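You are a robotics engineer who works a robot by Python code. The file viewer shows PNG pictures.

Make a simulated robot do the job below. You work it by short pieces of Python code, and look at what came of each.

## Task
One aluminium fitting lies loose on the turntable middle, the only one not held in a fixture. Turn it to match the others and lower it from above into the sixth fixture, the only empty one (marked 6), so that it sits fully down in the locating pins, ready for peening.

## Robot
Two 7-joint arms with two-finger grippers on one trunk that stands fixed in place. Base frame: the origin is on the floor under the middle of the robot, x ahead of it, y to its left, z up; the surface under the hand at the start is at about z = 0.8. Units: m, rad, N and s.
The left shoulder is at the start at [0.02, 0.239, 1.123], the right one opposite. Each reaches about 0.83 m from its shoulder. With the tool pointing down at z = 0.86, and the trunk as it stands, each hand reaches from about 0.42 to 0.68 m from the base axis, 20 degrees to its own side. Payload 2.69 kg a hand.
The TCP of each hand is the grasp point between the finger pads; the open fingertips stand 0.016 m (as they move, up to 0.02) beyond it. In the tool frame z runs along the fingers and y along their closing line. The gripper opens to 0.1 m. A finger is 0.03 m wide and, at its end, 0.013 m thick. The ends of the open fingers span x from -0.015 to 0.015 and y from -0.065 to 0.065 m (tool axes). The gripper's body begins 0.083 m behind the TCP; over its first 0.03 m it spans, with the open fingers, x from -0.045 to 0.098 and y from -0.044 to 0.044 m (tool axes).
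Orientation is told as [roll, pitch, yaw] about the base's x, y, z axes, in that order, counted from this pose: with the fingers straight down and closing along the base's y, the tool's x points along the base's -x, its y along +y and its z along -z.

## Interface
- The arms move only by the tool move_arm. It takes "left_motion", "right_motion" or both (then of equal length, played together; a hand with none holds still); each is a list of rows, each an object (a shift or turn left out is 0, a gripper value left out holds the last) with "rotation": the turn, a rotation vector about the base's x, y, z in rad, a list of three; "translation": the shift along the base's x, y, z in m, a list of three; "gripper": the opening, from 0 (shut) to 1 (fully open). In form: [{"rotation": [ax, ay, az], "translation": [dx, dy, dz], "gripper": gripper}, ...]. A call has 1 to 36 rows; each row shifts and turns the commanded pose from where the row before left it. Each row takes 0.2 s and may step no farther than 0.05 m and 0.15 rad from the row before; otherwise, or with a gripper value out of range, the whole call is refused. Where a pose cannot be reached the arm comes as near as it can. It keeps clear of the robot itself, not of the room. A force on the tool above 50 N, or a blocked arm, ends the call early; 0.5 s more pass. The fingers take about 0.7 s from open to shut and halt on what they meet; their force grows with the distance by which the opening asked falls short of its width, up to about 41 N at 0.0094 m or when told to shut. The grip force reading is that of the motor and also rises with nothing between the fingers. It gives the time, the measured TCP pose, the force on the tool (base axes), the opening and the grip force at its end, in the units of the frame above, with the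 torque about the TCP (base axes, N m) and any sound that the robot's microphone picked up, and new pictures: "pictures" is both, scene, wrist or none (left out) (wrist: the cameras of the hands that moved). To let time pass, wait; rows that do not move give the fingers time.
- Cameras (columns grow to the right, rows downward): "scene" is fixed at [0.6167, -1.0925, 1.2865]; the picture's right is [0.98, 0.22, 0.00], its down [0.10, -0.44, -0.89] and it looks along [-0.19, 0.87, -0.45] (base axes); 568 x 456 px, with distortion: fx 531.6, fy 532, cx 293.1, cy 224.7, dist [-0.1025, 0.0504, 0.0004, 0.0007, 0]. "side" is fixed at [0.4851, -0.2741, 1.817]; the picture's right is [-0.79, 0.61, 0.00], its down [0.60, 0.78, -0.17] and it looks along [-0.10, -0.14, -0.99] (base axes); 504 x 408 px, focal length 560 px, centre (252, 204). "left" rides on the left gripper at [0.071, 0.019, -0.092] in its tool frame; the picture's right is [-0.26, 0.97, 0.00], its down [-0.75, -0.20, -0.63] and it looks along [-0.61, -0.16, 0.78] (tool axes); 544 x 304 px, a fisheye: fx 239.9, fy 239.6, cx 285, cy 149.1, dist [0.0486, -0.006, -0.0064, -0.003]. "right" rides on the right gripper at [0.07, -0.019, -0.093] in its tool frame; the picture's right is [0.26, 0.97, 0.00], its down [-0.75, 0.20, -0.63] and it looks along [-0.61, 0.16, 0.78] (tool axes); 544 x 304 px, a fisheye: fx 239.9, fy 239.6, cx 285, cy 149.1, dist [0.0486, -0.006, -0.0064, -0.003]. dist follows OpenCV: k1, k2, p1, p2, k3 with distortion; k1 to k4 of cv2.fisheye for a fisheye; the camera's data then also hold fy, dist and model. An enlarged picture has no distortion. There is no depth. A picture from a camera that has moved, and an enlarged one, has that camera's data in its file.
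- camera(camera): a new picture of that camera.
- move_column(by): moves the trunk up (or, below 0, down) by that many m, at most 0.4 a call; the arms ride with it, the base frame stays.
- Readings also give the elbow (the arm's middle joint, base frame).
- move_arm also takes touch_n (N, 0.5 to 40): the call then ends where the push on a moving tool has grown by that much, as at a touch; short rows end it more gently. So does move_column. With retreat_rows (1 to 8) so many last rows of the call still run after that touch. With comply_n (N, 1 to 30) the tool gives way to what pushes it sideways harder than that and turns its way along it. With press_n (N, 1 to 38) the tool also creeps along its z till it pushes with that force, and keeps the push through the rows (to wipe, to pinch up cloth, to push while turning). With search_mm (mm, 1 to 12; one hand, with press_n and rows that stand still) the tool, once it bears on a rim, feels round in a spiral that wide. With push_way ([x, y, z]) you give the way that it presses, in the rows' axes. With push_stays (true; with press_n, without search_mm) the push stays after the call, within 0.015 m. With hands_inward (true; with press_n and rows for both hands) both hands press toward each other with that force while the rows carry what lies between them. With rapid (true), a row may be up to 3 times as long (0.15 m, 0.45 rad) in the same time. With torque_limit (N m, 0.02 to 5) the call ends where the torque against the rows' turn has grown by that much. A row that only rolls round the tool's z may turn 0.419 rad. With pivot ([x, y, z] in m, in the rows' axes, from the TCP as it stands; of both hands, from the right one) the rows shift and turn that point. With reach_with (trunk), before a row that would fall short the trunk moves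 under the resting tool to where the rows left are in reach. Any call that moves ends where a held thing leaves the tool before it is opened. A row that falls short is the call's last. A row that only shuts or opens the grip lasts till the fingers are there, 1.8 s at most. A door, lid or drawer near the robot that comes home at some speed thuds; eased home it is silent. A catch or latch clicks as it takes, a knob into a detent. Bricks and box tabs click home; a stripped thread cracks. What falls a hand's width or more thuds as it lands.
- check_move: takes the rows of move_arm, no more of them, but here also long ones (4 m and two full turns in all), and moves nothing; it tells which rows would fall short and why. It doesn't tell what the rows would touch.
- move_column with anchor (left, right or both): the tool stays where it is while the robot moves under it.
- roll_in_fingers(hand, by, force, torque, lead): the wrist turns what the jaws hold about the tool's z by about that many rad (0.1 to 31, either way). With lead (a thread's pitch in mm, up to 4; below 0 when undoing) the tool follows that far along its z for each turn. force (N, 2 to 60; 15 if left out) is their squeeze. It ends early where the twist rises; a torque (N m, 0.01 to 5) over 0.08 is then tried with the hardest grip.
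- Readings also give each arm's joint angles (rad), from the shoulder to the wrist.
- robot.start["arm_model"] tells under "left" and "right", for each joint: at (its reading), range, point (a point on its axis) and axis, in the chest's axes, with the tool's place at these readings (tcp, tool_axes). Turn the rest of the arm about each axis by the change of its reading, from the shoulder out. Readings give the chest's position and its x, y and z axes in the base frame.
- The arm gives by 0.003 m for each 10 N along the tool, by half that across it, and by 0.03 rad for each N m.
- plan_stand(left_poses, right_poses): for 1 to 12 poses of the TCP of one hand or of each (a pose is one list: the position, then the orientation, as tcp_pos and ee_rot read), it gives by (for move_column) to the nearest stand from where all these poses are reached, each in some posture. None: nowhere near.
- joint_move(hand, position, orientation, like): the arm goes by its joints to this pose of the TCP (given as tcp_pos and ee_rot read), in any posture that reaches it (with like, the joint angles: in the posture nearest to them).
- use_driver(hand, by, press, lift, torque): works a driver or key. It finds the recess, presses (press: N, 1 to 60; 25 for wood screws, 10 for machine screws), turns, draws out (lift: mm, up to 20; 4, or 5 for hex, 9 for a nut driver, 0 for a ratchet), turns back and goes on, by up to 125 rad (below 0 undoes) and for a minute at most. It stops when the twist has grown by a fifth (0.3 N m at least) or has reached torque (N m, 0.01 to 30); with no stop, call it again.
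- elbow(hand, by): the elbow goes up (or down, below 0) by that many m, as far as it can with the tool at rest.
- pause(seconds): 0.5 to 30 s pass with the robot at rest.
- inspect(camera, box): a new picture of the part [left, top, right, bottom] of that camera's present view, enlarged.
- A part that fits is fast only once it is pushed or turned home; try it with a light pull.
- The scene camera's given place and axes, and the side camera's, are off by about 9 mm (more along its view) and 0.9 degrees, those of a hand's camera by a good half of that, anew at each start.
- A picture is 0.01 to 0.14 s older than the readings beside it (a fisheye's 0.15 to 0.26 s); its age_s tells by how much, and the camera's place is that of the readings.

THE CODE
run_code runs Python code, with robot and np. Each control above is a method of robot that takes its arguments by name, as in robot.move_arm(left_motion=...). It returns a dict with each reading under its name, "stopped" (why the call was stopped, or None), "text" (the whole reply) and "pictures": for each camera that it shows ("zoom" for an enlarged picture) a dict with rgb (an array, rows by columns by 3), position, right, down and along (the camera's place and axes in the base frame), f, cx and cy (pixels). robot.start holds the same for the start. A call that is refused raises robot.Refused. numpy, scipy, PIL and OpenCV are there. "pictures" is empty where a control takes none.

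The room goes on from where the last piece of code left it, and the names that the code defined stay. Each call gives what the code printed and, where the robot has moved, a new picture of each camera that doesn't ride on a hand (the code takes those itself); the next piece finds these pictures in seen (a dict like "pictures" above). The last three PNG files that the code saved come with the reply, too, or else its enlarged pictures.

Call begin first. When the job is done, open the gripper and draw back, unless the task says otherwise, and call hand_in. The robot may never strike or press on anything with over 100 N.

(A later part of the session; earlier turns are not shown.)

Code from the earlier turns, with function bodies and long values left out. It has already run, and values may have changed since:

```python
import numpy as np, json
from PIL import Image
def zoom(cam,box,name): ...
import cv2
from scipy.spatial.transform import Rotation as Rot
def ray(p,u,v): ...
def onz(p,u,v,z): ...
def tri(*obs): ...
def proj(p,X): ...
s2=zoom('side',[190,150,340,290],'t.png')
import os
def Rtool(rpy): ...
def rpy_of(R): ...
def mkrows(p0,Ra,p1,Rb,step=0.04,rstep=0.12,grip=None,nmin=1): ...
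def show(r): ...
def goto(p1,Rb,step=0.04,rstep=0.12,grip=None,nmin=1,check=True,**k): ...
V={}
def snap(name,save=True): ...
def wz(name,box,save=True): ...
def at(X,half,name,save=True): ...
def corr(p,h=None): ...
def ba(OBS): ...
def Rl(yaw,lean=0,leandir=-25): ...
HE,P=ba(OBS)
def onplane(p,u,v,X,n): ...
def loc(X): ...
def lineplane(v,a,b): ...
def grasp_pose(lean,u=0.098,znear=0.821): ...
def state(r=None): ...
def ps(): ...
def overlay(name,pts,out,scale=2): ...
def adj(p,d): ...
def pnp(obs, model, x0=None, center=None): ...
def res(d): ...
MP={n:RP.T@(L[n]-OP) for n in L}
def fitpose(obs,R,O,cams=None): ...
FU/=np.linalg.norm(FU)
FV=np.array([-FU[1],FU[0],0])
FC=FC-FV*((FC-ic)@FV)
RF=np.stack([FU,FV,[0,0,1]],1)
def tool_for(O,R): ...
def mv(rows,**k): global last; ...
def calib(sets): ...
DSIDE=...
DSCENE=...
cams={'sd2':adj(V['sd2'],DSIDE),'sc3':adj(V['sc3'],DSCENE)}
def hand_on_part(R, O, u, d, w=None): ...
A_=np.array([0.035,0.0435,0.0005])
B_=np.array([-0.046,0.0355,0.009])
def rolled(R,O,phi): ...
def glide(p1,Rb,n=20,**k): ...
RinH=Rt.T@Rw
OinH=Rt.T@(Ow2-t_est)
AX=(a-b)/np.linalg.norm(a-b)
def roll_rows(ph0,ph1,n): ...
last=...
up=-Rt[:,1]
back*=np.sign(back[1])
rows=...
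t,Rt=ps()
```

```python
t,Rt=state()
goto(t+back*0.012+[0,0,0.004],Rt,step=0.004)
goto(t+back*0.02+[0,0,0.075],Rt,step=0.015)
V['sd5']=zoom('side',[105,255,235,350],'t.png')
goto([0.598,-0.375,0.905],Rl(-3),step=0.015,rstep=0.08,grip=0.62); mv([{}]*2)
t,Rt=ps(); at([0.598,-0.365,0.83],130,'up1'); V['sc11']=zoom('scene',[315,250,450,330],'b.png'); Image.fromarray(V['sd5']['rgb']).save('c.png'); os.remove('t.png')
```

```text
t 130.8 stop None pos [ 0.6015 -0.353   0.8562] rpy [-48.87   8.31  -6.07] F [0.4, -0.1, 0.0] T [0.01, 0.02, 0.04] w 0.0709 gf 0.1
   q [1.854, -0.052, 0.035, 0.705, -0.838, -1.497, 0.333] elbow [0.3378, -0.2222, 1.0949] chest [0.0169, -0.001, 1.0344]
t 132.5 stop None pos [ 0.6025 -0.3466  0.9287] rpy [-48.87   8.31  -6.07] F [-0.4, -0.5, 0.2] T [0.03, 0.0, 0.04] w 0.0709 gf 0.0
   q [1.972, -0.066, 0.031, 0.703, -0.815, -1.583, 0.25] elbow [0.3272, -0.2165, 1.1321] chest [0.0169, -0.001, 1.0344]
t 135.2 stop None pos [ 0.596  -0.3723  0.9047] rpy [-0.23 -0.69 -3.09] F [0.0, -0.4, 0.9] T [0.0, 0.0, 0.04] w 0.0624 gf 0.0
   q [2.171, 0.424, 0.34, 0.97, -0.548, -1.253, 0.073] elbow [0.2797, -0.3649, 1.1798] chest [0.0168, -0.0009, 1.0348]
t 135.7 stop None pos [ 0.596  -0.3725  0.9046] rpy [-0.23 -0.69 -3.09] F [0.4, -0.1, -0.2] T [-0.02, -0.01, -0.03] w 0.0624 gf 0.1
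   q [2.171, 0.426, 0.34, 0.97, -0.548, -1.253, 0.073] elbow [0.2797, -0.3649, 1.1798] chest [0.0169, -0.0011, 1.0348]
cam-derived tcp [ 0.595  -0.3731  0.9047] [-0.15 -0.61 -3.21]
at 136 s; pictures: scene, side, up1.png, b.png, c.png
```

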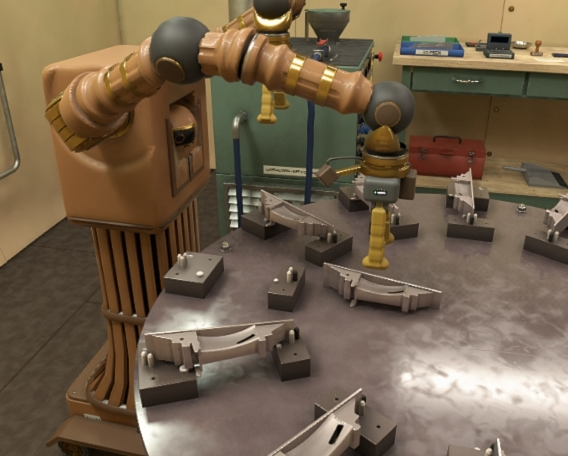

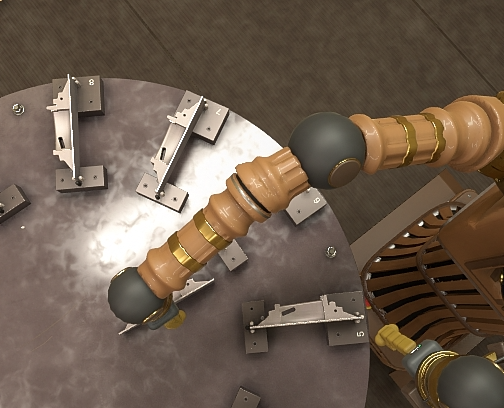

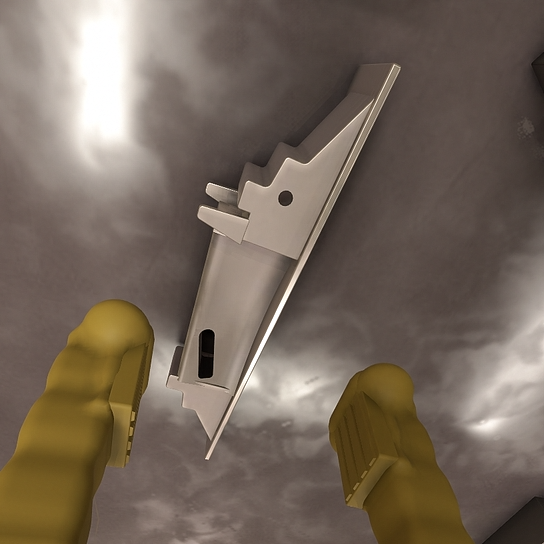

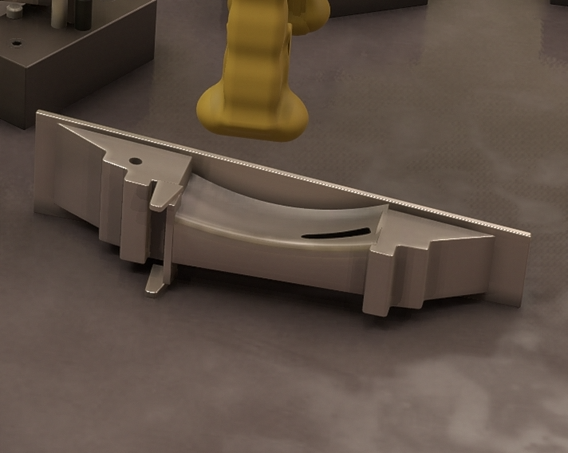

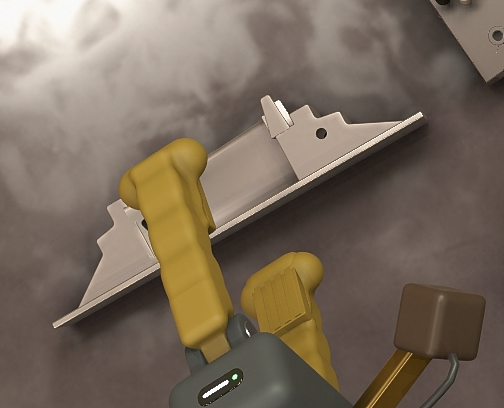

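```python
cams['sc11']=adj(V['sc11'],DSCENE); cams['sd5']=adj(V['sd5'],DSIDE)
MP['Htop']=(MP['Htop_f']+MP['Htop_b'])/2; MP['Stop']=(MP['Stop_f']+MP['Stop_b'])/2
ou={'Htop_f':(394,63),'Htop_b':(401,66),'Hbot_f':(360,64),'Htri':(374,98),'hole':(285,198),'Hin':(298,260),'Hstep':(287,157),'Hstep2':(247,180),'lugtop':(198,211),'lugbot':(206,188),'Sboss2':(170,375),'Sboss1':(166,387),'Sstep':(183,407),'Sin':(233,389),'Stri':(210,440),'Stop_f':(205,458),'Stop_b':(208,460)}
os_={'Htop':(37,111),'Stop':(530,234),'hole':(135,161),'Htri':(58,123),'Stri':(495,236),'Hin':(192,157),'Sin':(388,206),'Hbot_f':(34,211),'Sbot_f':(520,308),'lugtop':(156,209),'Sboss1':(392,256),'Sboss2':(371,250),'Hstep':(103,159),'Hstep2':(124,179)}
Rg_=Rot.from_euler('xyz',[0,0,177],degrees=True).as_matrix()
R1,O1=fitpose({'up1':ou},Rg_,np.array([0.6,-0.355,0.8015]))
R2,O2=fitpose({'sc11':os_},R1,O1,cams)
Ru,Ou=fitpose({'up1':ou,'sc11':os_,'sd5':{'Htop':(421,113),'Stop':(53,325),'hole':(321,133)}},R1,O1,cams)
nfp=np.array([-0.04,1,0.]); nfp/=np.linalg.norm(nfp); Xfp=np.array([-0.041,0.0335,0])
for uv in [(177,263),(270,279),(362,294),(180,218),(220,236),(245,243),(270,248),(320,251),(366,248)]:
    X=onplane(cams['sc11'],*uv,O2+R2@Xfp,R2@nfp); print(uv,R2.T@(X-O2))
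zoom('scene',[348,275,412,315],'b.png')
```

```text
rms 1.24 max 6.5 O [ 0.6024 -0.3603  0.8005] rpy [ -0.38   0.05 171.1 ]
rms 0.79 max 1.8 O [ 0.6038 -0.3564  0.797 ] rpy [ -0.4   -0.46 171.2 ]
rms 2.2 max 6.6 O [ 0.6032 -0.3601  0.7995] rpy [ -0.52  -0.2  171.04]
(177, 263) [0.0286 0.0363 0.0137]
(270, 279) [-0.0068  0.0349  0.0141]
(362, 294) [-0.041   0.0335  0.0149]
(180, 218) [0.0286 0.0363 0.0341]
(220, 236) [0.0131 0.0357 0.0293]
(245, 243) [0.0036 0.0353 0.0281]
(270, 248) [-0.0058  0.0349  0.0279]
(320, 251) [-0.0241  0.0342  0.0305]
(366, 248) [-0.0405  0.0335  0.0354]
at 136 s; pictures: b.png
```

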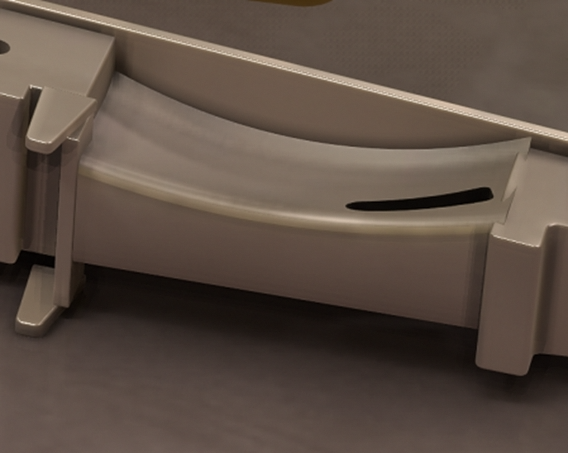

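```python
hd=171.1+0.6
Rflat=Rot.from_euler('z',171.1,degrees=True).as_matrix()
Ou=np.array([0.6026,-0.3602,0.801])
GT=Ou+Rflat@np.array([0.004,0.0172,0.027]); RG=Rl(hd-180); print(GT)
goto(GT+[0,0,0.045],RG,step=0.01,grip=0.58); 
goto(GT+[0,0,0.004],RG,step=0.005,touch_n=3); mv([{}]*2); t,Rt=ps()
r=mv([{'translation':[0,0,-0.001]}]*15,touch_n=1.8); last=robot.pause(seconds=0.5); show(last); t,Rt=ps()
at(t,110,'h1'); V['sc12']=zoom('scene',[335,262,425,325],'b.png')
```

```text
[ 0.596  -0.3766  0.828 ]
t 137.2 stop None pos [ 0.5966 -0.3774  0.8732] rpy [-0.06  0.11 -8.14] F [-0.3, -1.8, 0.0] T [0.02, 0.01, -0.01] w 0.0582 gf 0.1
   q [2.112, 0.422, 0.323, 0.955, -0.525, -1.213, 0.141] elbow [0.2918, -0.3619, 1.1656] chest [0.0169, -0.001, 1.0348]
t 139.5 stop None pos [ 0.5952 -0.3776  0.8318] rpy [-0.23  0.17 -8.59] F [-0.5, -0.1, -0.4] T [0.02, -0.05, 0.02] w 0.0582 gf 0.0
   q [2.051, 0.422, 0.311, 0.977, -0.524, -1.129, 0.154] elbow [0.2965, -0.3632, 1.1503] chest [0.0169, -0.0011, 1.0348]
t 139.9 stop None pos [ 0.595  -0.3776  0.8315] rpy [-0.23  0.17 -8.59] F [0.2, 0.6, -1.1] T [0.0, -0.03, 0.01] w 0.0582 gf 0.1
   q [2.051, 0.422, 0.311, 0.977, -0.524, -1.127, 0.154] elbow [0.2965, -0.3632, 1.1503] chest [0.0169, -0.001, 1.0348]
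cam-derived tcp [ 0.5948 -0.3767  0.8326] [-0.25  0.14 -8.62]
t 143.2 stop stopped in row 14 (right hand): the force on the tool changed by as much as was asked; the commanded pose now lies on the row's line, as far along as the tool got pos [ 0.5959 -0.3788  0.8208] rpy [-0.11  0.17 -8.48] F [0.2, -0.2, 0.7] T [0.05, 0.01, 0.01] w 0.0582 gf 0.2
   q [2.025, 0.421, 0.311, 0.965, -0.518, -1.112, 0.148] elbow [0.3005, -0.3615, 1.1416] chest [0.0167, -0.001, 1.0348]
t 143.8 stop None pos [ 0.5959 -0.3788  0.8207] rpy [-0.11  0.17 -8.59] F [-0.2, 0.0, 1.4] T [0.04, 0.0, 0.02] w 0.0582 gf 0.4
   q [2.025, 0.421, 0.311, 0.965, -0.52, -1.112, 0.148] elbow [0.3005, -0.3615, 1.1416] chest [0.0168, -0.001, 1.0348]
cam-derived tcp [ 0.5972 -0.3764  0.8211] [-0.23  0.06 -8.54]
at 144 s; pictures: scene, side, h1.png, b.png
```

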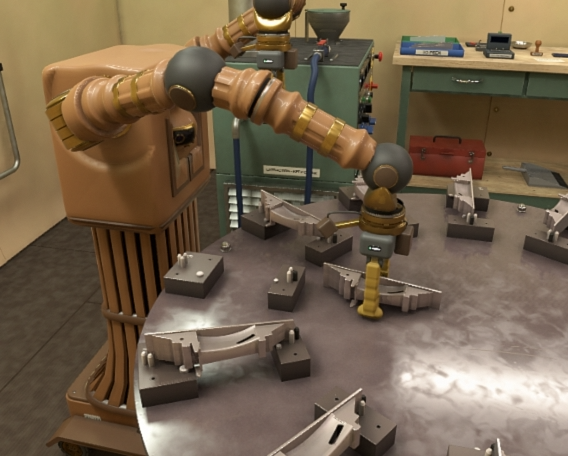

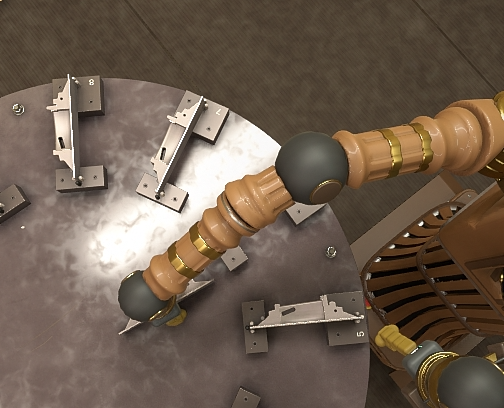

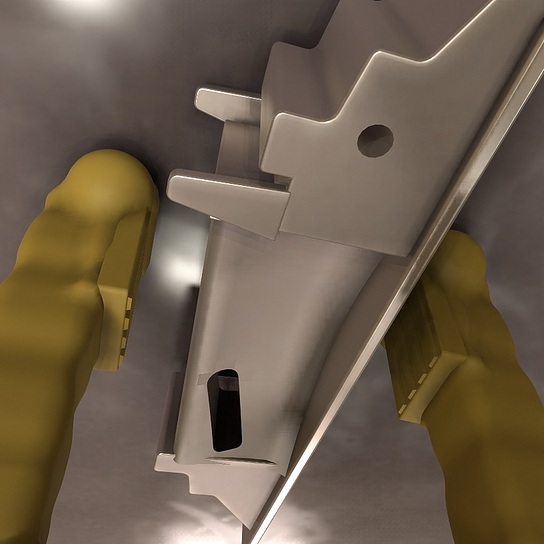

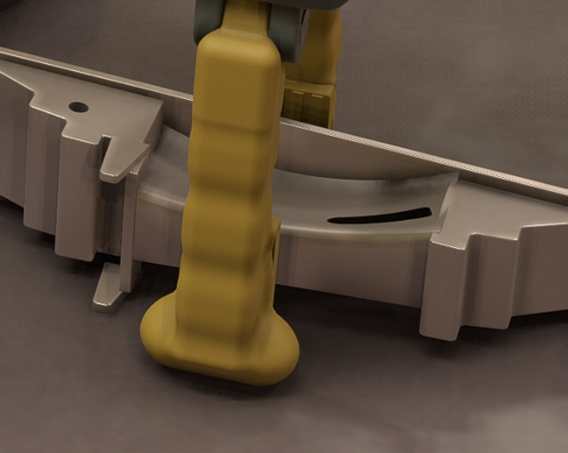

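```python
oh={'hole':(375,140),'Hin':(408,257),'Hstep':(377,51),'Hstep2':(277,112),'lugtop':(167,185),'lugbot':(195,97),'Sboss2':(158,453),'Sboss1':(154,470),'Sstep':(190,493),'Sin':(286,470),'Stri':(249,528)}
Ru,Ou=fitpose({'h1':oh},Ru,Ou); t,Rt=V['h1']['state']; rel=Ru.T@(t-Ou); print('tcp in part',rel)
dv=np.clip(0.0172-rel[1],-0.002,0.002); du=np.clip(0.004-rel[0],-0.002,0.002)
mv([{'translation':[0,0,0.004]},{'translation':([0,0,0.0035]+Rflat@[du,dv,0]).tolist()},{},{}])
mv([{'gripper':0.5},{'gripper':0.42},{},{'gripper':0.38},{},{'gripper':0.34},{},{}])
mv([{'gripper':0.30},{},{'gripper':0.25},{},{'gripper':0.0},{},{}])
t,Rt=ps(); at(t,110,'h2'); V['sc13']=zoom('scene',[335,262,425,325],'b.png')
```

```text
rms 1.38 max 5.0 O [ 0.6025 -0.3583  0.8023] rpy [ -0.27  -0.22 171.34]
tcp in part [0.0026 0.0187 0.0189]
t 144.6 stop None pos [ 0.5969 -0.376   0.8275] rpy [-0.23  0.17 -8.59] F [-0.1, -0.6, 0.0] T [-0.02, 0.06, 0.02] w 0.0582 gf 0.1
   q [2.047, 0.417, 0.305, 0.986, -0.52, -1.115, 0.159] elbow [0.2981, -0.3596, 1.1459] chest [0.0169, -0.001, 1.0348]
t 146.7 stop None pos [ 0.5969 -0.3761  0.8273] rpy [ 0.    0.11 -8.42] F [1.1, -0.2, 0.0] T [0.01, 0.01, -0.03] w 0.0355 gf 5.8
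   q [2.049, 0.421, 0.307, 0.988, -0.518, -1.114, 0.154] elbow [0.3005, -0.3637, 1.1458] chest [0.0169, -0.0011, 1.0348]
t 148.7 stop None pos [ 0.597  -0.3761  0.8273] rpy [ 0.11  0.11 -8.37] F [-2.6, 0.4, 0.7] T [-0.07, 0.01, -0.06] w 0.0355 gf 40.1
   q [2.046, 0.421, 0.309, 0.983, -0.518, -1.115, 0.152] elbow [0.299, -0.36, 1.1447] chest [0.0167, -0.0011, 1.0348]
cam-derived tcp [ 0.5958 -0.3748  0.8285] [-0.03  0.03 -8.46]
at 149 s; pictures: scene, side, h2.png, b.png
```

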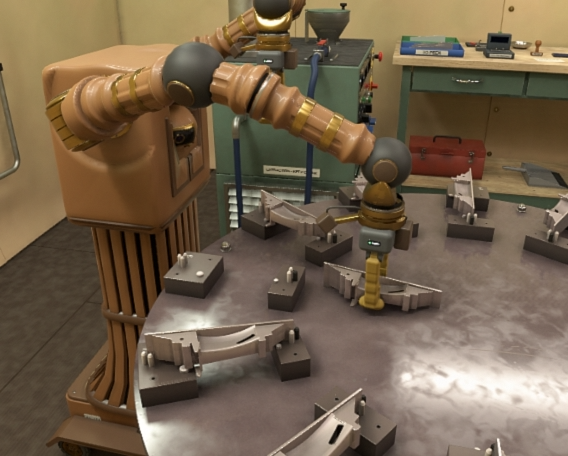

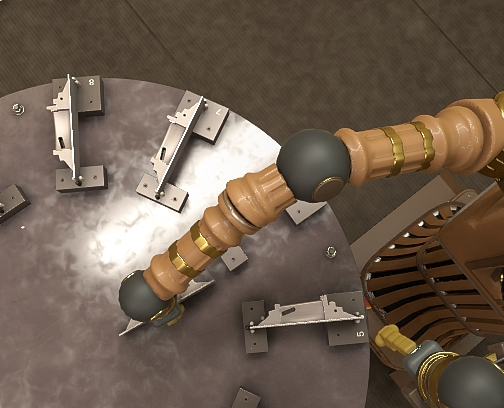

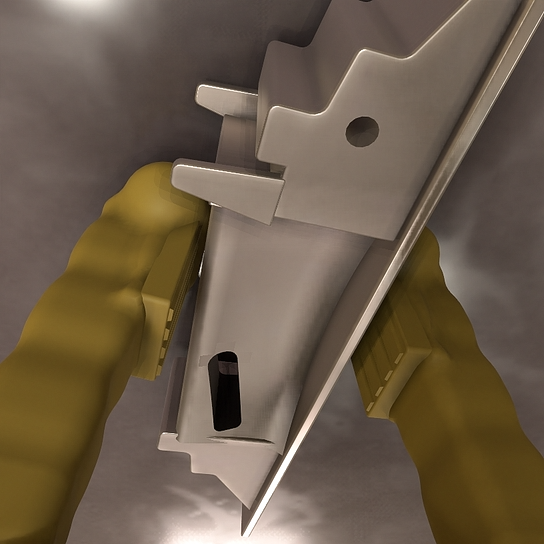

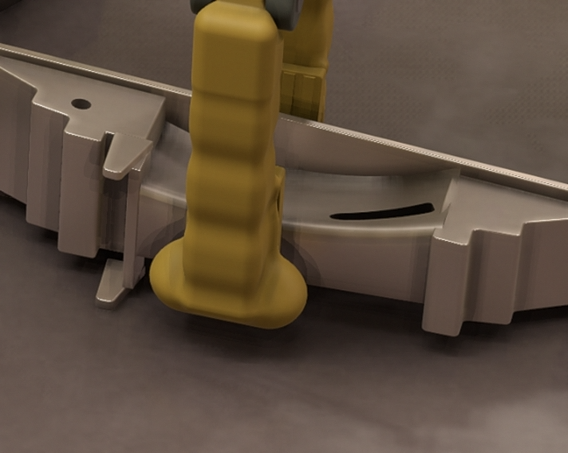

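```python
mv([{'translation':[0,0,0.0015]}]*4+[{}]*2)
t,Rt=ps(); at(t,110,'h3',False)
last=robot.pause(seconds=8); show(last)
mv([{'translation':[-0.012,0,0]},{'translation':[0.012,0,0]},{},{'translation':[0,-0.012,0]},{'translation':[0,0.012,0]},{},{'translation':[0,0,0.008]},{'translation':[0,0,-0.008]},{},{}]*2)
last=robot.pause(seconds=5); show(last)
t,Rt=ps(); at(t,110,'h4',False)
Image.fromarray(np.hstack([V['h3']['rgb'],V['h4']['rgb']])).save('a.png')
def track(a,b,pts):
    A=cv2.cvtColor(V[a]['rgb'],cv2.COLOR_RGB2GRAY);B=cv2.cvtColor(V[b]['rgb'],cv2.COLOR_RGB2GRAY)
    p=np.array(pts,np.float32)[:,None]; q,st,e=cv2.calcOpticalFlowPyrLK(A,B,p,None,winSize=(21,21),maxLevel=1); print((q-p)[:,0].round(1).tolist())
TP=[(362,131),(363,50),(273,108),(278,215),(225,355),(227,428)]
track('h2','h3',TP); track('h3','h4',TP)
```

```text
t 150.0 stop None pos [ 0.5959 -0.3773  0.8327] rpy [ 0.17  0.11 -8.37] F [-0.1, 0.0, -2.9] T [0.01, 0.0, 0.02] w 0.0355 gf 39.7
   q [2.056, 0.422, 0.307, 0.983, -0.515, -1.127, 0.148] elbow [0.2957, -0.3621, 1.1482] chest [0.0171, -0.0012, 1.0348]
cam-derived tcp [ 0.5956 -0.3753  0.8328] [ 0.18  0.27 -8.46]
t 158.0 stop None pos [ 0.5949 -0.376   0.8339] rpy [ 0.17  0.11 -8.37] F [-0.5, -0.3, -3.1] T [0.0, 0.04, 0.0] w 0.0355 gf 39.7
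   q [2.058, 0.422, 0.307, 0.981, -0.515, -1.129, 0.148] elbow [0.2946, -0.3631, 1.1467] chest [0.0171, -0.0012, 1.0348]
t 162.1 stop None pos [ 0.5947 -0.3754  0.8342] rpy [ 0.17  0.11 -8.37] F [0.3, 0.1, -2.6] T [0.0, 0.01, -0.02] w 0.0355 gf 40.1
   q [2.063, 0.414, 0.291, 0.984, -0.497, -1.124, 0.141] elbow [0.2977, -0.359, 1.1511] chest [0.0171, -0.0011, 1.0348]
t 167.1 stop None pos [ 0.5945 -0.3758  0.8337] rpy [ 0.17  0.11 -8.37] F [0.5, -0.2, -2.6] T [-0.01, -0.01, 0.01] w 0.0355 gf 39.7
   q [2.063, 0.415, 0.291, 0.986, -0.497, -1.122, 0.141] elbow [0.2962, -0.3611, 1.1488] chest [0.0171, -0.0012, 1.0348]
cam-derived tcp [ 0.5947 -0.3762  0.8341] [ 0.11  0.14 -8.41]
[[0.4000000059604645, -0.20000000298023224], [0.10000000149011612, -0.10000000149011612], [0.10000000149011612, -0.0], [0.10000000149011612, -0.0], [0.0, 0.0], [-0.10000000149011612, 0.0]]
[[1.5, 0.699999988079071], [0.6000000238418579, 0.5], [0.4000000059604645, 0.20000000298023224], [0.30000001192092896, 0.10000000149011612], [-0.10000000149011612, -0.20000000298023224], [-0.20000000298023224, -0.10000000149011612]]
at 167 s; pictures: scene, side, a.png
```

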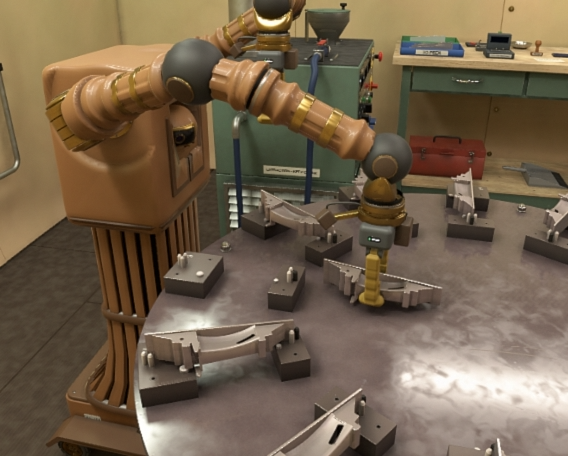

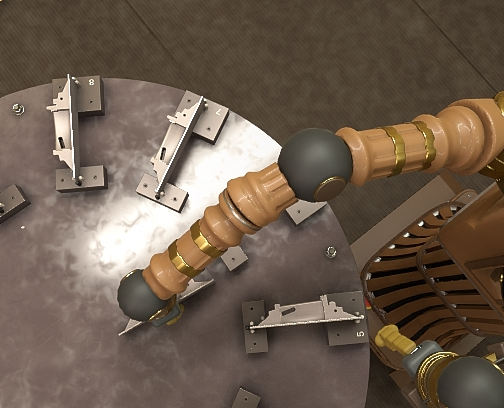

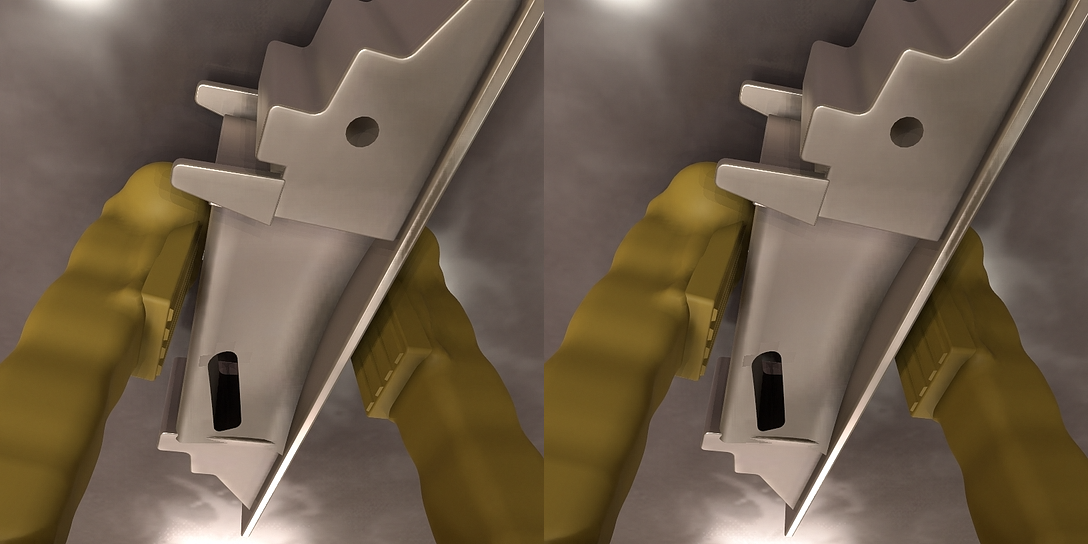

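```python
oh={'hole':(363,131),'Hin':(392,239),'Hstep':(363,50),'Hstep2':(271,107),'lugtop':(172,174),'lugbot':(195,94),'Sboss2':(162,433),'Sboss1':(158,449),'Sstep':(192,471),'Sin':(280,452),'Stri':(247,507),'Stop_f':(243,536),'Stop_b':(250,537)}
R3,O3=fitpose({'h4':oh},Ru,Ou+[0,0,0.006]); t,Rt=V['h4']['state']
RinH=Rt.T@R3; OinH=Rt.T@(O3-t); print(OinH,RinH)
t0,R0_=state()
glide(t0+[0,0,0.055],R0_,n=10)
RFd=RF@Rot.from_rotvec([0,np.radians(-0.25),0]).as_matrix()
tt,RR=tool_for(FC+[0,0,0.029],RFd); print(tt,np.degrees(rpy_of(RR)))
glide(tt,RR,n=30); mv([{}]*2)
t,Rt=ps(); at(t,110,'h5',False); track('h4','h5',TP)
V['sd6']=zoom('side',[190,150,340,290],'a.png'); V['sc14']=zoom('scene',[155,205,315,320],'b.png'); snap('v13')
```

```text
rms 1.18 max 2.6 O [ 0.6024 -0.3587  0.807 ] rpy [ -0.05  -0.01 171.58]
[-0.0051  0.0184  0.0271] [[ 1.      0.0003  0.0022]
 [ 0.0003 -1.      0.001 ]
 [ 0.0022 -0.001  -1.    ]]
t 169.5 stop None pos [ 0.5955 -0.3773  0.8883] rpy [ 0.17  0.11 -8.37] F [0.3, 0.8, -2.6] T [-0.02, 0.0, 0.01] w 0.0355 gf 39.4
   q [2.143, 0.403, 0.286, 0.949, -0.482, -1.234, 0.127] elbow [0.2883, -0.3607, 1.176] chest [0.0171, -0.0011, 1.0348]
[ 0.3633 -0.3978  0.8887] [ 0.0598  0.3761 -3.0233]
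t 175.8 stop None pos [ 0.3636 -0.3966  0.8888] rpy [-0.11  0.23 -2.92] F [0.0, 0.1, -2.6] T [0.01, 0.02, 0.04] w 0.0355 gf 39.4
   q [2.911, 0.641, -0.145, 2.073, -0.799, -0.853, 0.305] elbow [0.1074, -0.4331, 1.2747] chest [0.0176, -0.0002, 1.0346]
t 176.3 stop None pos [ 0.3634 -0.3965  0.8889] rpy [-0.11  0.23 -2.92] F [-0.3, -0.1, -3.7] T [0.0, 0.04, -0.03] w 0.0355 gf 39.9
   q [2.911, 0.641, -0.145, 2.073, -0.799, -0.853, 0.305] elbow [0.1074, -0.4331, 1.2747] chest [0.0176, -0.0001, 1.0346]
cam-derived tcp [ 0.3641 -0.3954  0.8897] [-0.06  0.26 -3.04]
[[-0.20000000298023224, 0.699999988079071], [0.30000001192092896, 0.30000001192092896], [0.30000001192092896, 0.20000000298023224], [0.20000000298023224, 0.0], [-9.0, 8.800000190734863], [-0.0, -0.20000000298023224]]
at 176 s; pictures: scene, side, a.png, b.png, v13.png
```

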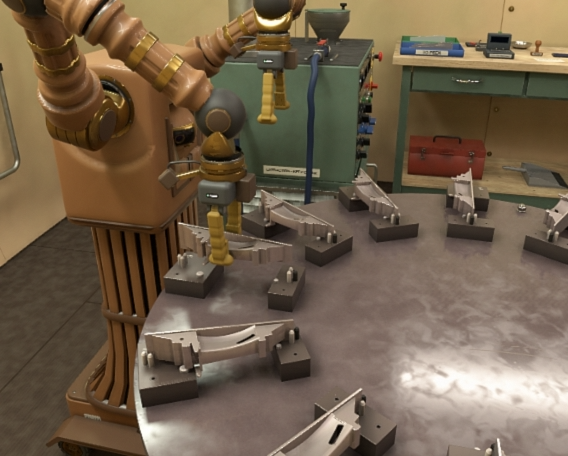

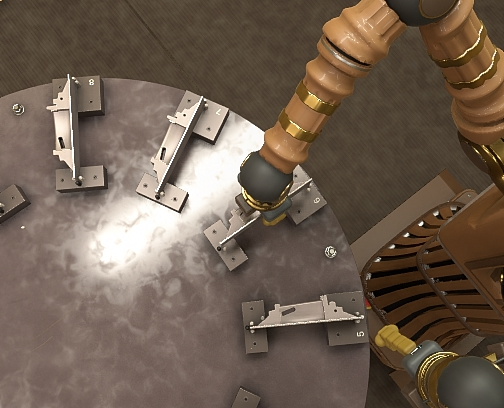

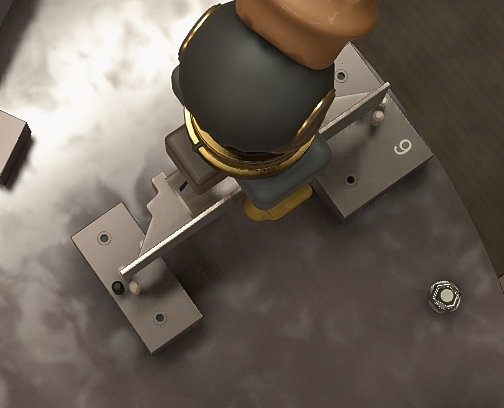

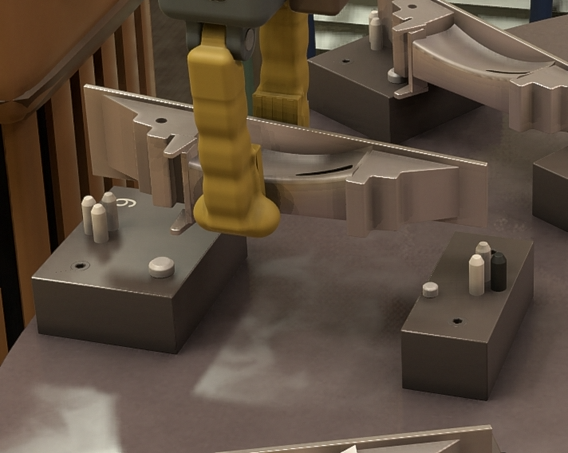

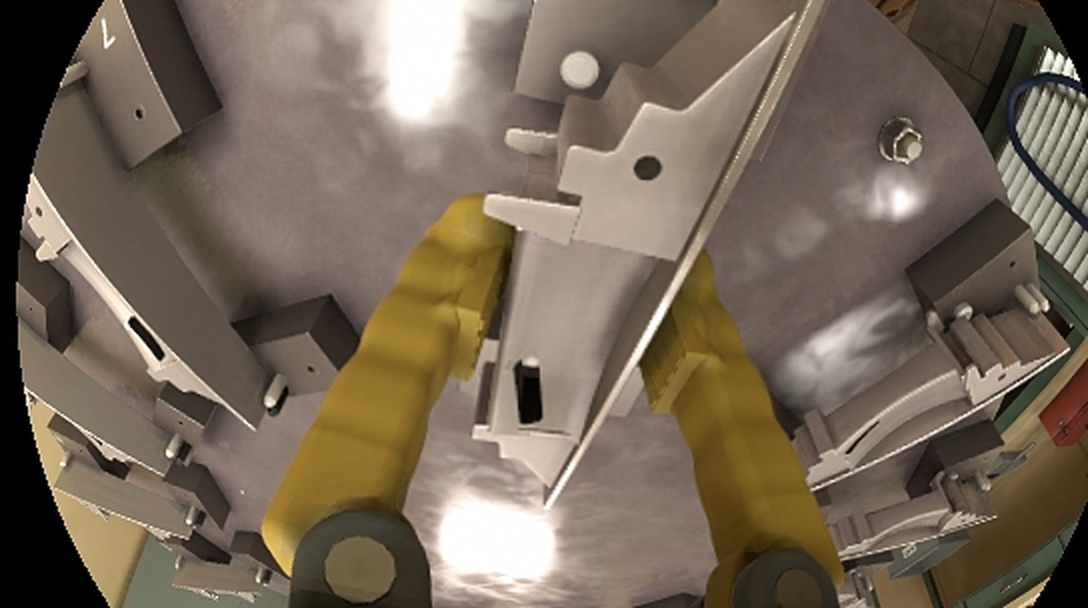

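```python
mv([{'translation':[0,0,-0.002]}]*3+[{}]*2,touch_n=3)
def ends(tag):
    ims=[]
    for cam,nm,box in [('side','si',[180,208,264,276]),('side','so',[262,152,346,220]),('scene','co',[150,212,245,288]),('scene','ci',[235,225,330,301])]:
        p=robot.inspect(camera=cam,box=box)['pictures']['zoom']; V[tag+nm]=p; cams[tag+nm]=adj(p,DSIDE if cam=='side' else DSCENE)
    def crop(nm,X,h=100):
        u,v=proj(cams[tag+nm],X)[0]; u0,v0=int(u-h),int(v-h); im=Image.fromarray(V[tag+nm]['rgb']).crop((u0,v0,u0+2*h,v0+2*h)).resize((600,600),Image.BICUBIC); CR[tag+nm]=(u0,v0,600/(2*h)); return np.array(im)
    Image.fromarray(np.hstack([crop('si',P['ik']+[-0.008,0,0.01],60),crop('so',P['oe']+[0.008,0,0.015],60)])).save('a.png')
    Image.fromarray(np.hstack([crop('co',P['oe']+[0.008,0,0.018],150),crop('ci',P['ik']+[-0.008,0,0.012],150)])).save('b.png')
CR={}
def px(nm,u,v):
    u0,v0,s=CR[nm]; return (u0+((u%600)+0.5)/s-0.5,v0+(v+0.5)/s-0.5)
ends('e1'); t,Rt=ps()
```

```text
t 177.5 stop None pos [ 0.3614 -0.3969  0.8833] rpy [-0.11  0.23 -2.92] F [0.3, 0.1, -2.6] T [-0.01, 0.01, 0.05] w 0.0355 gf 39.6
   q [2.899, 0.641, -0.15, 2.079, -0.808, -0.834, 0.309] elbow [0.1096, -0.437, 1.2781] chest [0.0176, -0.0001, 1.0346]
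cam-derived tcp [ 0.3626 -0.3975  0.8831] [-0.06  0.21 -3.02]
at 178 s; pictures: scene, side, a.png, b.png
```

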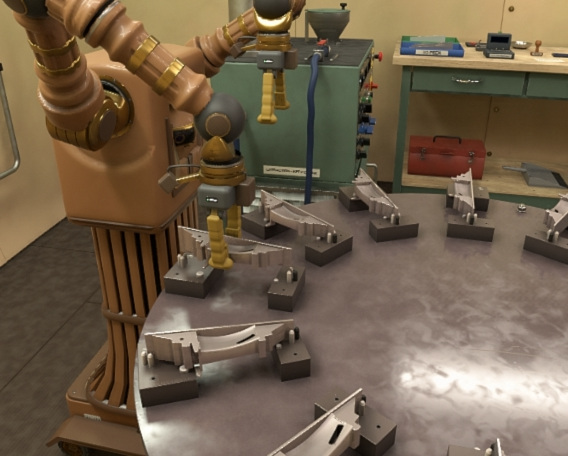

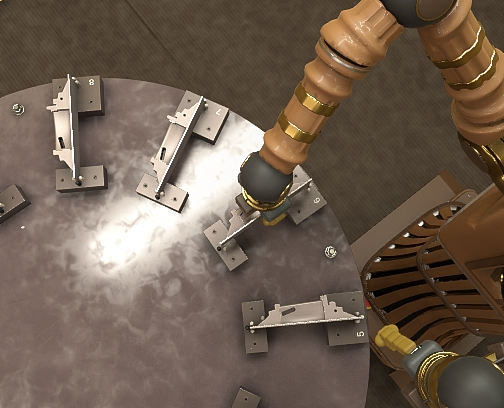

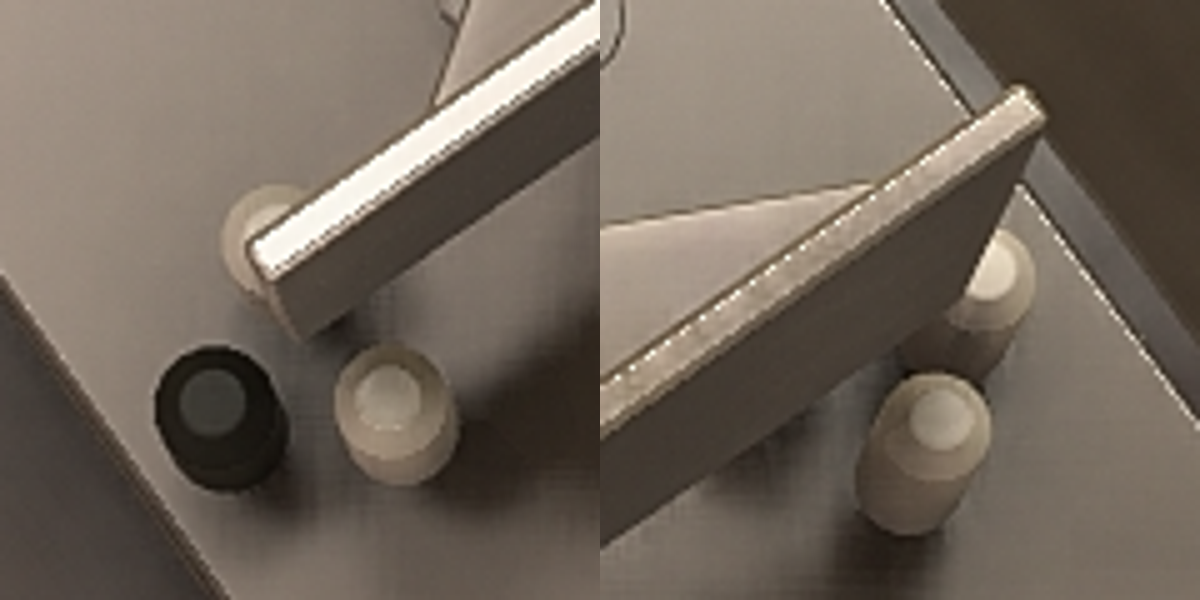

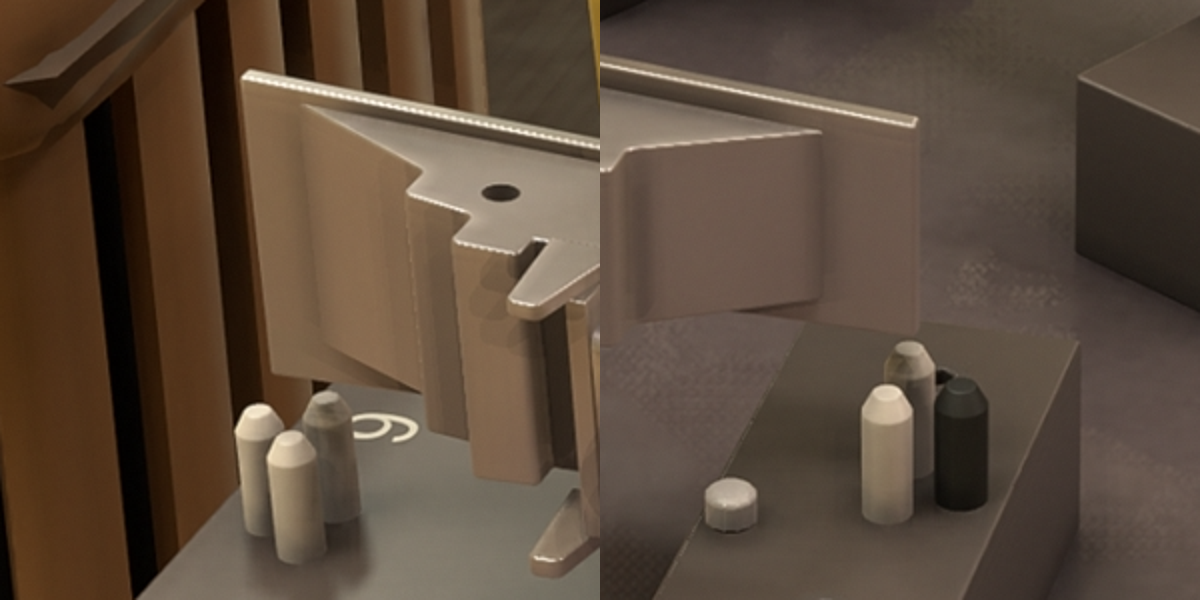

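```python
def T2(a,ua,b,ub): return tri((cams[a],*px(a,*ua)),(cams[b],*px(b,*ub)))
def fl(X): return (RF.T@(X-FC)*1000).round(1)
Q={}
for n,(a_,ua,b_,ub) in {'ik':('e1si',(211,402),'e1ci',(961,384)),'ib':('e1si',(388,397),'e1ci',(909,348)),'ia':('e1si',(272,232),'e1ci',(887,391)),
 'oe':('e1so',(988,268),'e1co',(258,411)),'ob':('e1so',(940,420),'e1co',(326,398)),
 'Stop':('e1si',(258,262),'e1ci',(917,121)),'Sbot':('e1si',(288,323),'e1ci',(919,331)),
 'Htop':('e1so',(1035,102),'e1co',(244,75)),'Hbot':('e1so',(949,282),'e1co',(272,369))}.items():
    X,e=T2(a_,ua,b_,ub); Q[n]=X; print(n,fl(X),e, fl(P[n]) if n in P else '')
print('oa',fl(onz(adj(s2,DSIDE),366,100,Q['ob'][2])),fl(P['oa']))
```

```text
ik [-100.1    0.1   17.3] [0.0001, 0.0001] [-100.3   -0.    17.2]
ib [-91.4  -5.8  18.2] [0.0001, 0.0001] [-91.5  -6.   18.4]
ia [-91.5   6.2  18.6] [0.0002, 0.0002] [-91.7   6.   18.3]
oe [100.7   0.1  18.6] [0.0001, 0.0001] [100.3  -0.2  18.8]
ob [92.9 -5.8 18.5] [0.0001, 0.0001] [92.5 -5.8 18.8]
Stop [-94.1   0.6  56.9] [0.0005, 0.0005] 
Sbot [-94.1   0.4  24.9] [0.0004, 0.0004] 
Htop [97.1  0.2 72.3] [0.0005, 0.0005] 
Hbot [97.2  0.1 25.8] [0.0003, 0.0003] 
oa [92.2  6.4 18.5] [92.5  5.8 19. ]
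at 178 s; pictures: none, as the robot has not moved
```

```python
mv([{'translation':(-FU*0.0012-FV*0.0002).tolist(),'rotation':(FV*np.radians(0.25)).tolist()},{},{}])
r=mv([{'translation':[0,0,-0.001]}]*12,touch_n=2.5); last=robot.pause(seconds=0.5); show(last)
ends('e2'); t,Rt=ps()
```

```text
t 178.2 stop None pos [ 0.3634 -0.3977  0.8842] rpy [ 0.11  0.06 -3.21] F [-0.8, 0.1, -2.4] T [-0.04, 0.01, -0.02] w 0.0355 gf 39.1
   q [2.899, 0.642, -0.148, 2.075, -0.805, -0.833, 0.307] elbow [0.1096, -0.4328, 1.2751] chest [0.0176, -0.0001, 1.0346]
t 181.0 stop None pos [ 0.3643 -0.3977  0.8722] rpy [ 0.06 -0.23 -3.04] F [0.0, -0.5, -1.6] T [-0.04, 0.04, 0.07] w 0.0352 gf 39.4
   q [2.868, 0.641, -0.155, 2.086, -0.82, -0.791, 0.318] elbow [0.1174, -0.4352, 1.2747] chest [0.0176, -0.0001, 1.0346]
t 181.5 stop None pos [ 0.3643 -0.3977  0.872 ] rpy [ 0.06 -0.23 -3.04] F [0.1, 0.5, -2.2] T [0.02, 0.02, 0.07] w 0.0352 gf 39.7
   q [2.868, 0.641, -0.155, 2.086, -0.82, -0.789, 0.318] elbow [0.1174, -0.4352, 1.2747] chest [0.0176, -0.0001, 1.0346]
cam-derived tcp [ 0.3639 -0.3953  0.872 ] [ 0.14 -0.22 -3.05]
at 181 s; pictures: scene, side, a.png, b.png
```

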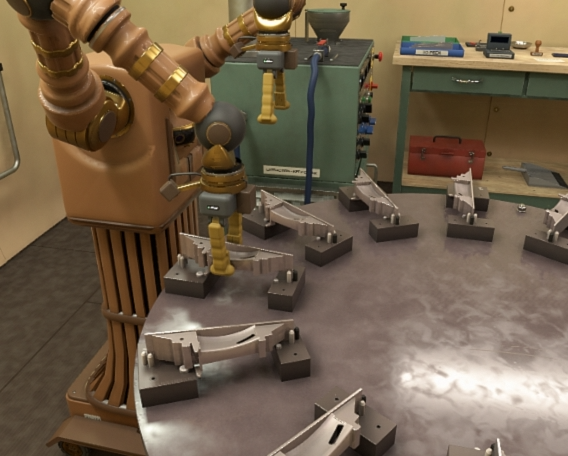

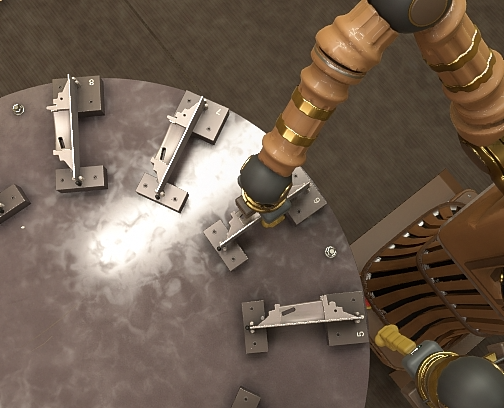

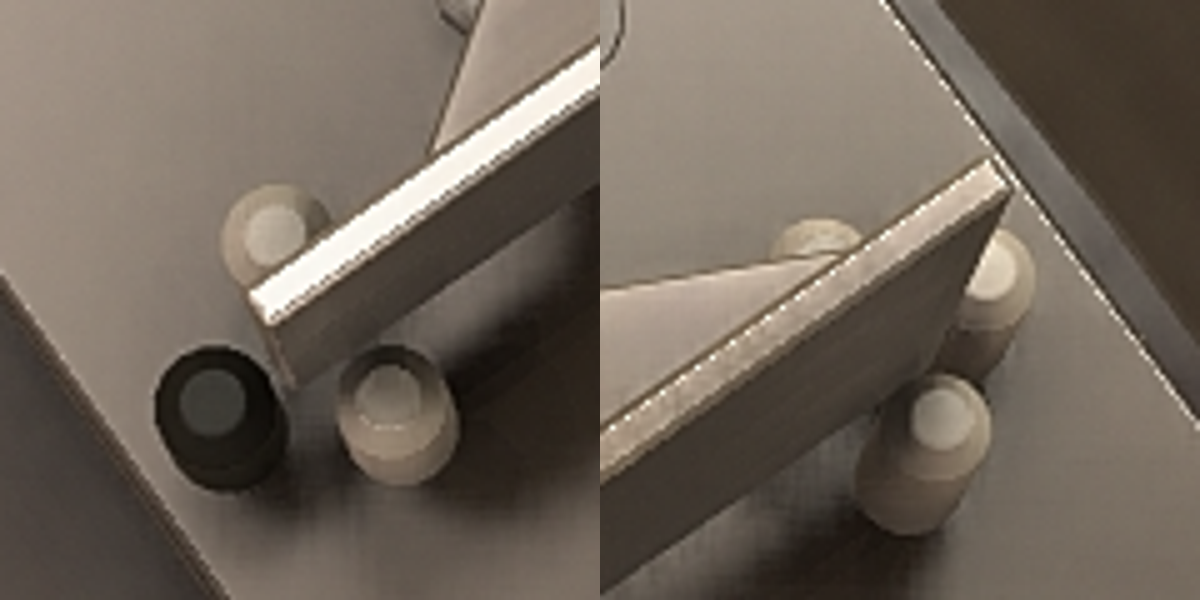

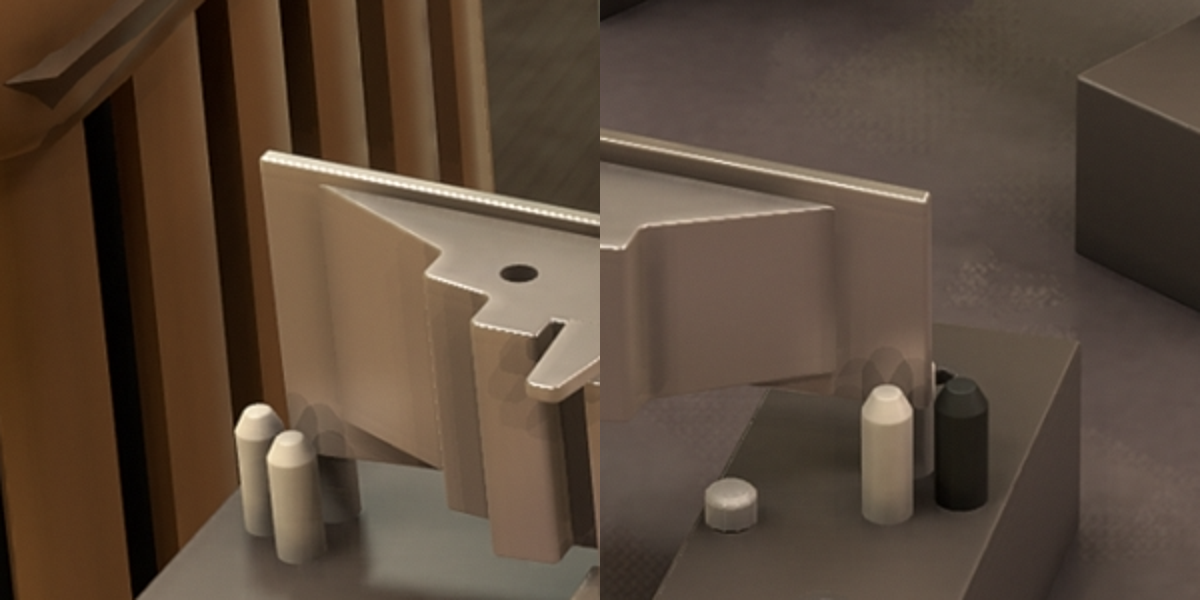

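```python
r=mv([{'translation':[0,0,-0.001]}]*17,touch_n=5); last=robot.pause(seconds=0.6); show(last)
ends('e3'); t,Rt=ps(); at(t,110,'h6',False); track('h4','h6',TP)
```

```text
t 185.4 stop stopped in row 17 (right hand): the force on the tool changed by as much as was asked; the commanded pose now lies on the row's line, as far along as the tool got pos [ 0.3644 -0.3969  0.8589] rpy [ 0.06 -0.11 -2.86] F [0.7, -2.1, 0.1] T [-0.05, 0.09, 0.12] w 0.0352 gf 39.5
   q [2.829, 0.637, -0.157, 2.089, -0.834, -0.749, 0.325] elbow [0.125, -0.4336, 1.2725] chest [0.0175, -0.0001, 1.0346]
t 186.0 stop None pos [ 0.3643 -0.3969  0.8589] rpy [ 0.06 -0.11 -2.86] F [0.5, 1.2, -0.2] T [-0.02, 0.03, 0.09] w 0.0352 gf 39.6
   q [2.829, 0.639, -0.159, 2.089, -0.834, -0.749, 0.325] elbow [0.1269, -0.4351, 1.2702] chest [0.0175, 0.0, 1.0346]
cam-derived tcp [ 0.3633 -0.3951  0.8592] [ 0.12 -0.15 -2.92]
[[2.299999952316284, -0.20000000298023224], [0.6000000238418579, 1.100000023841858], [0.5, 0.800000011920929], [0.20000000298023224, 0.5], [-0.30000001192092896, -0.20000000298023224], [-0.20000000298023224, -0.5]]
at 186 s; pictures: scene, side, a.png, b.png
```

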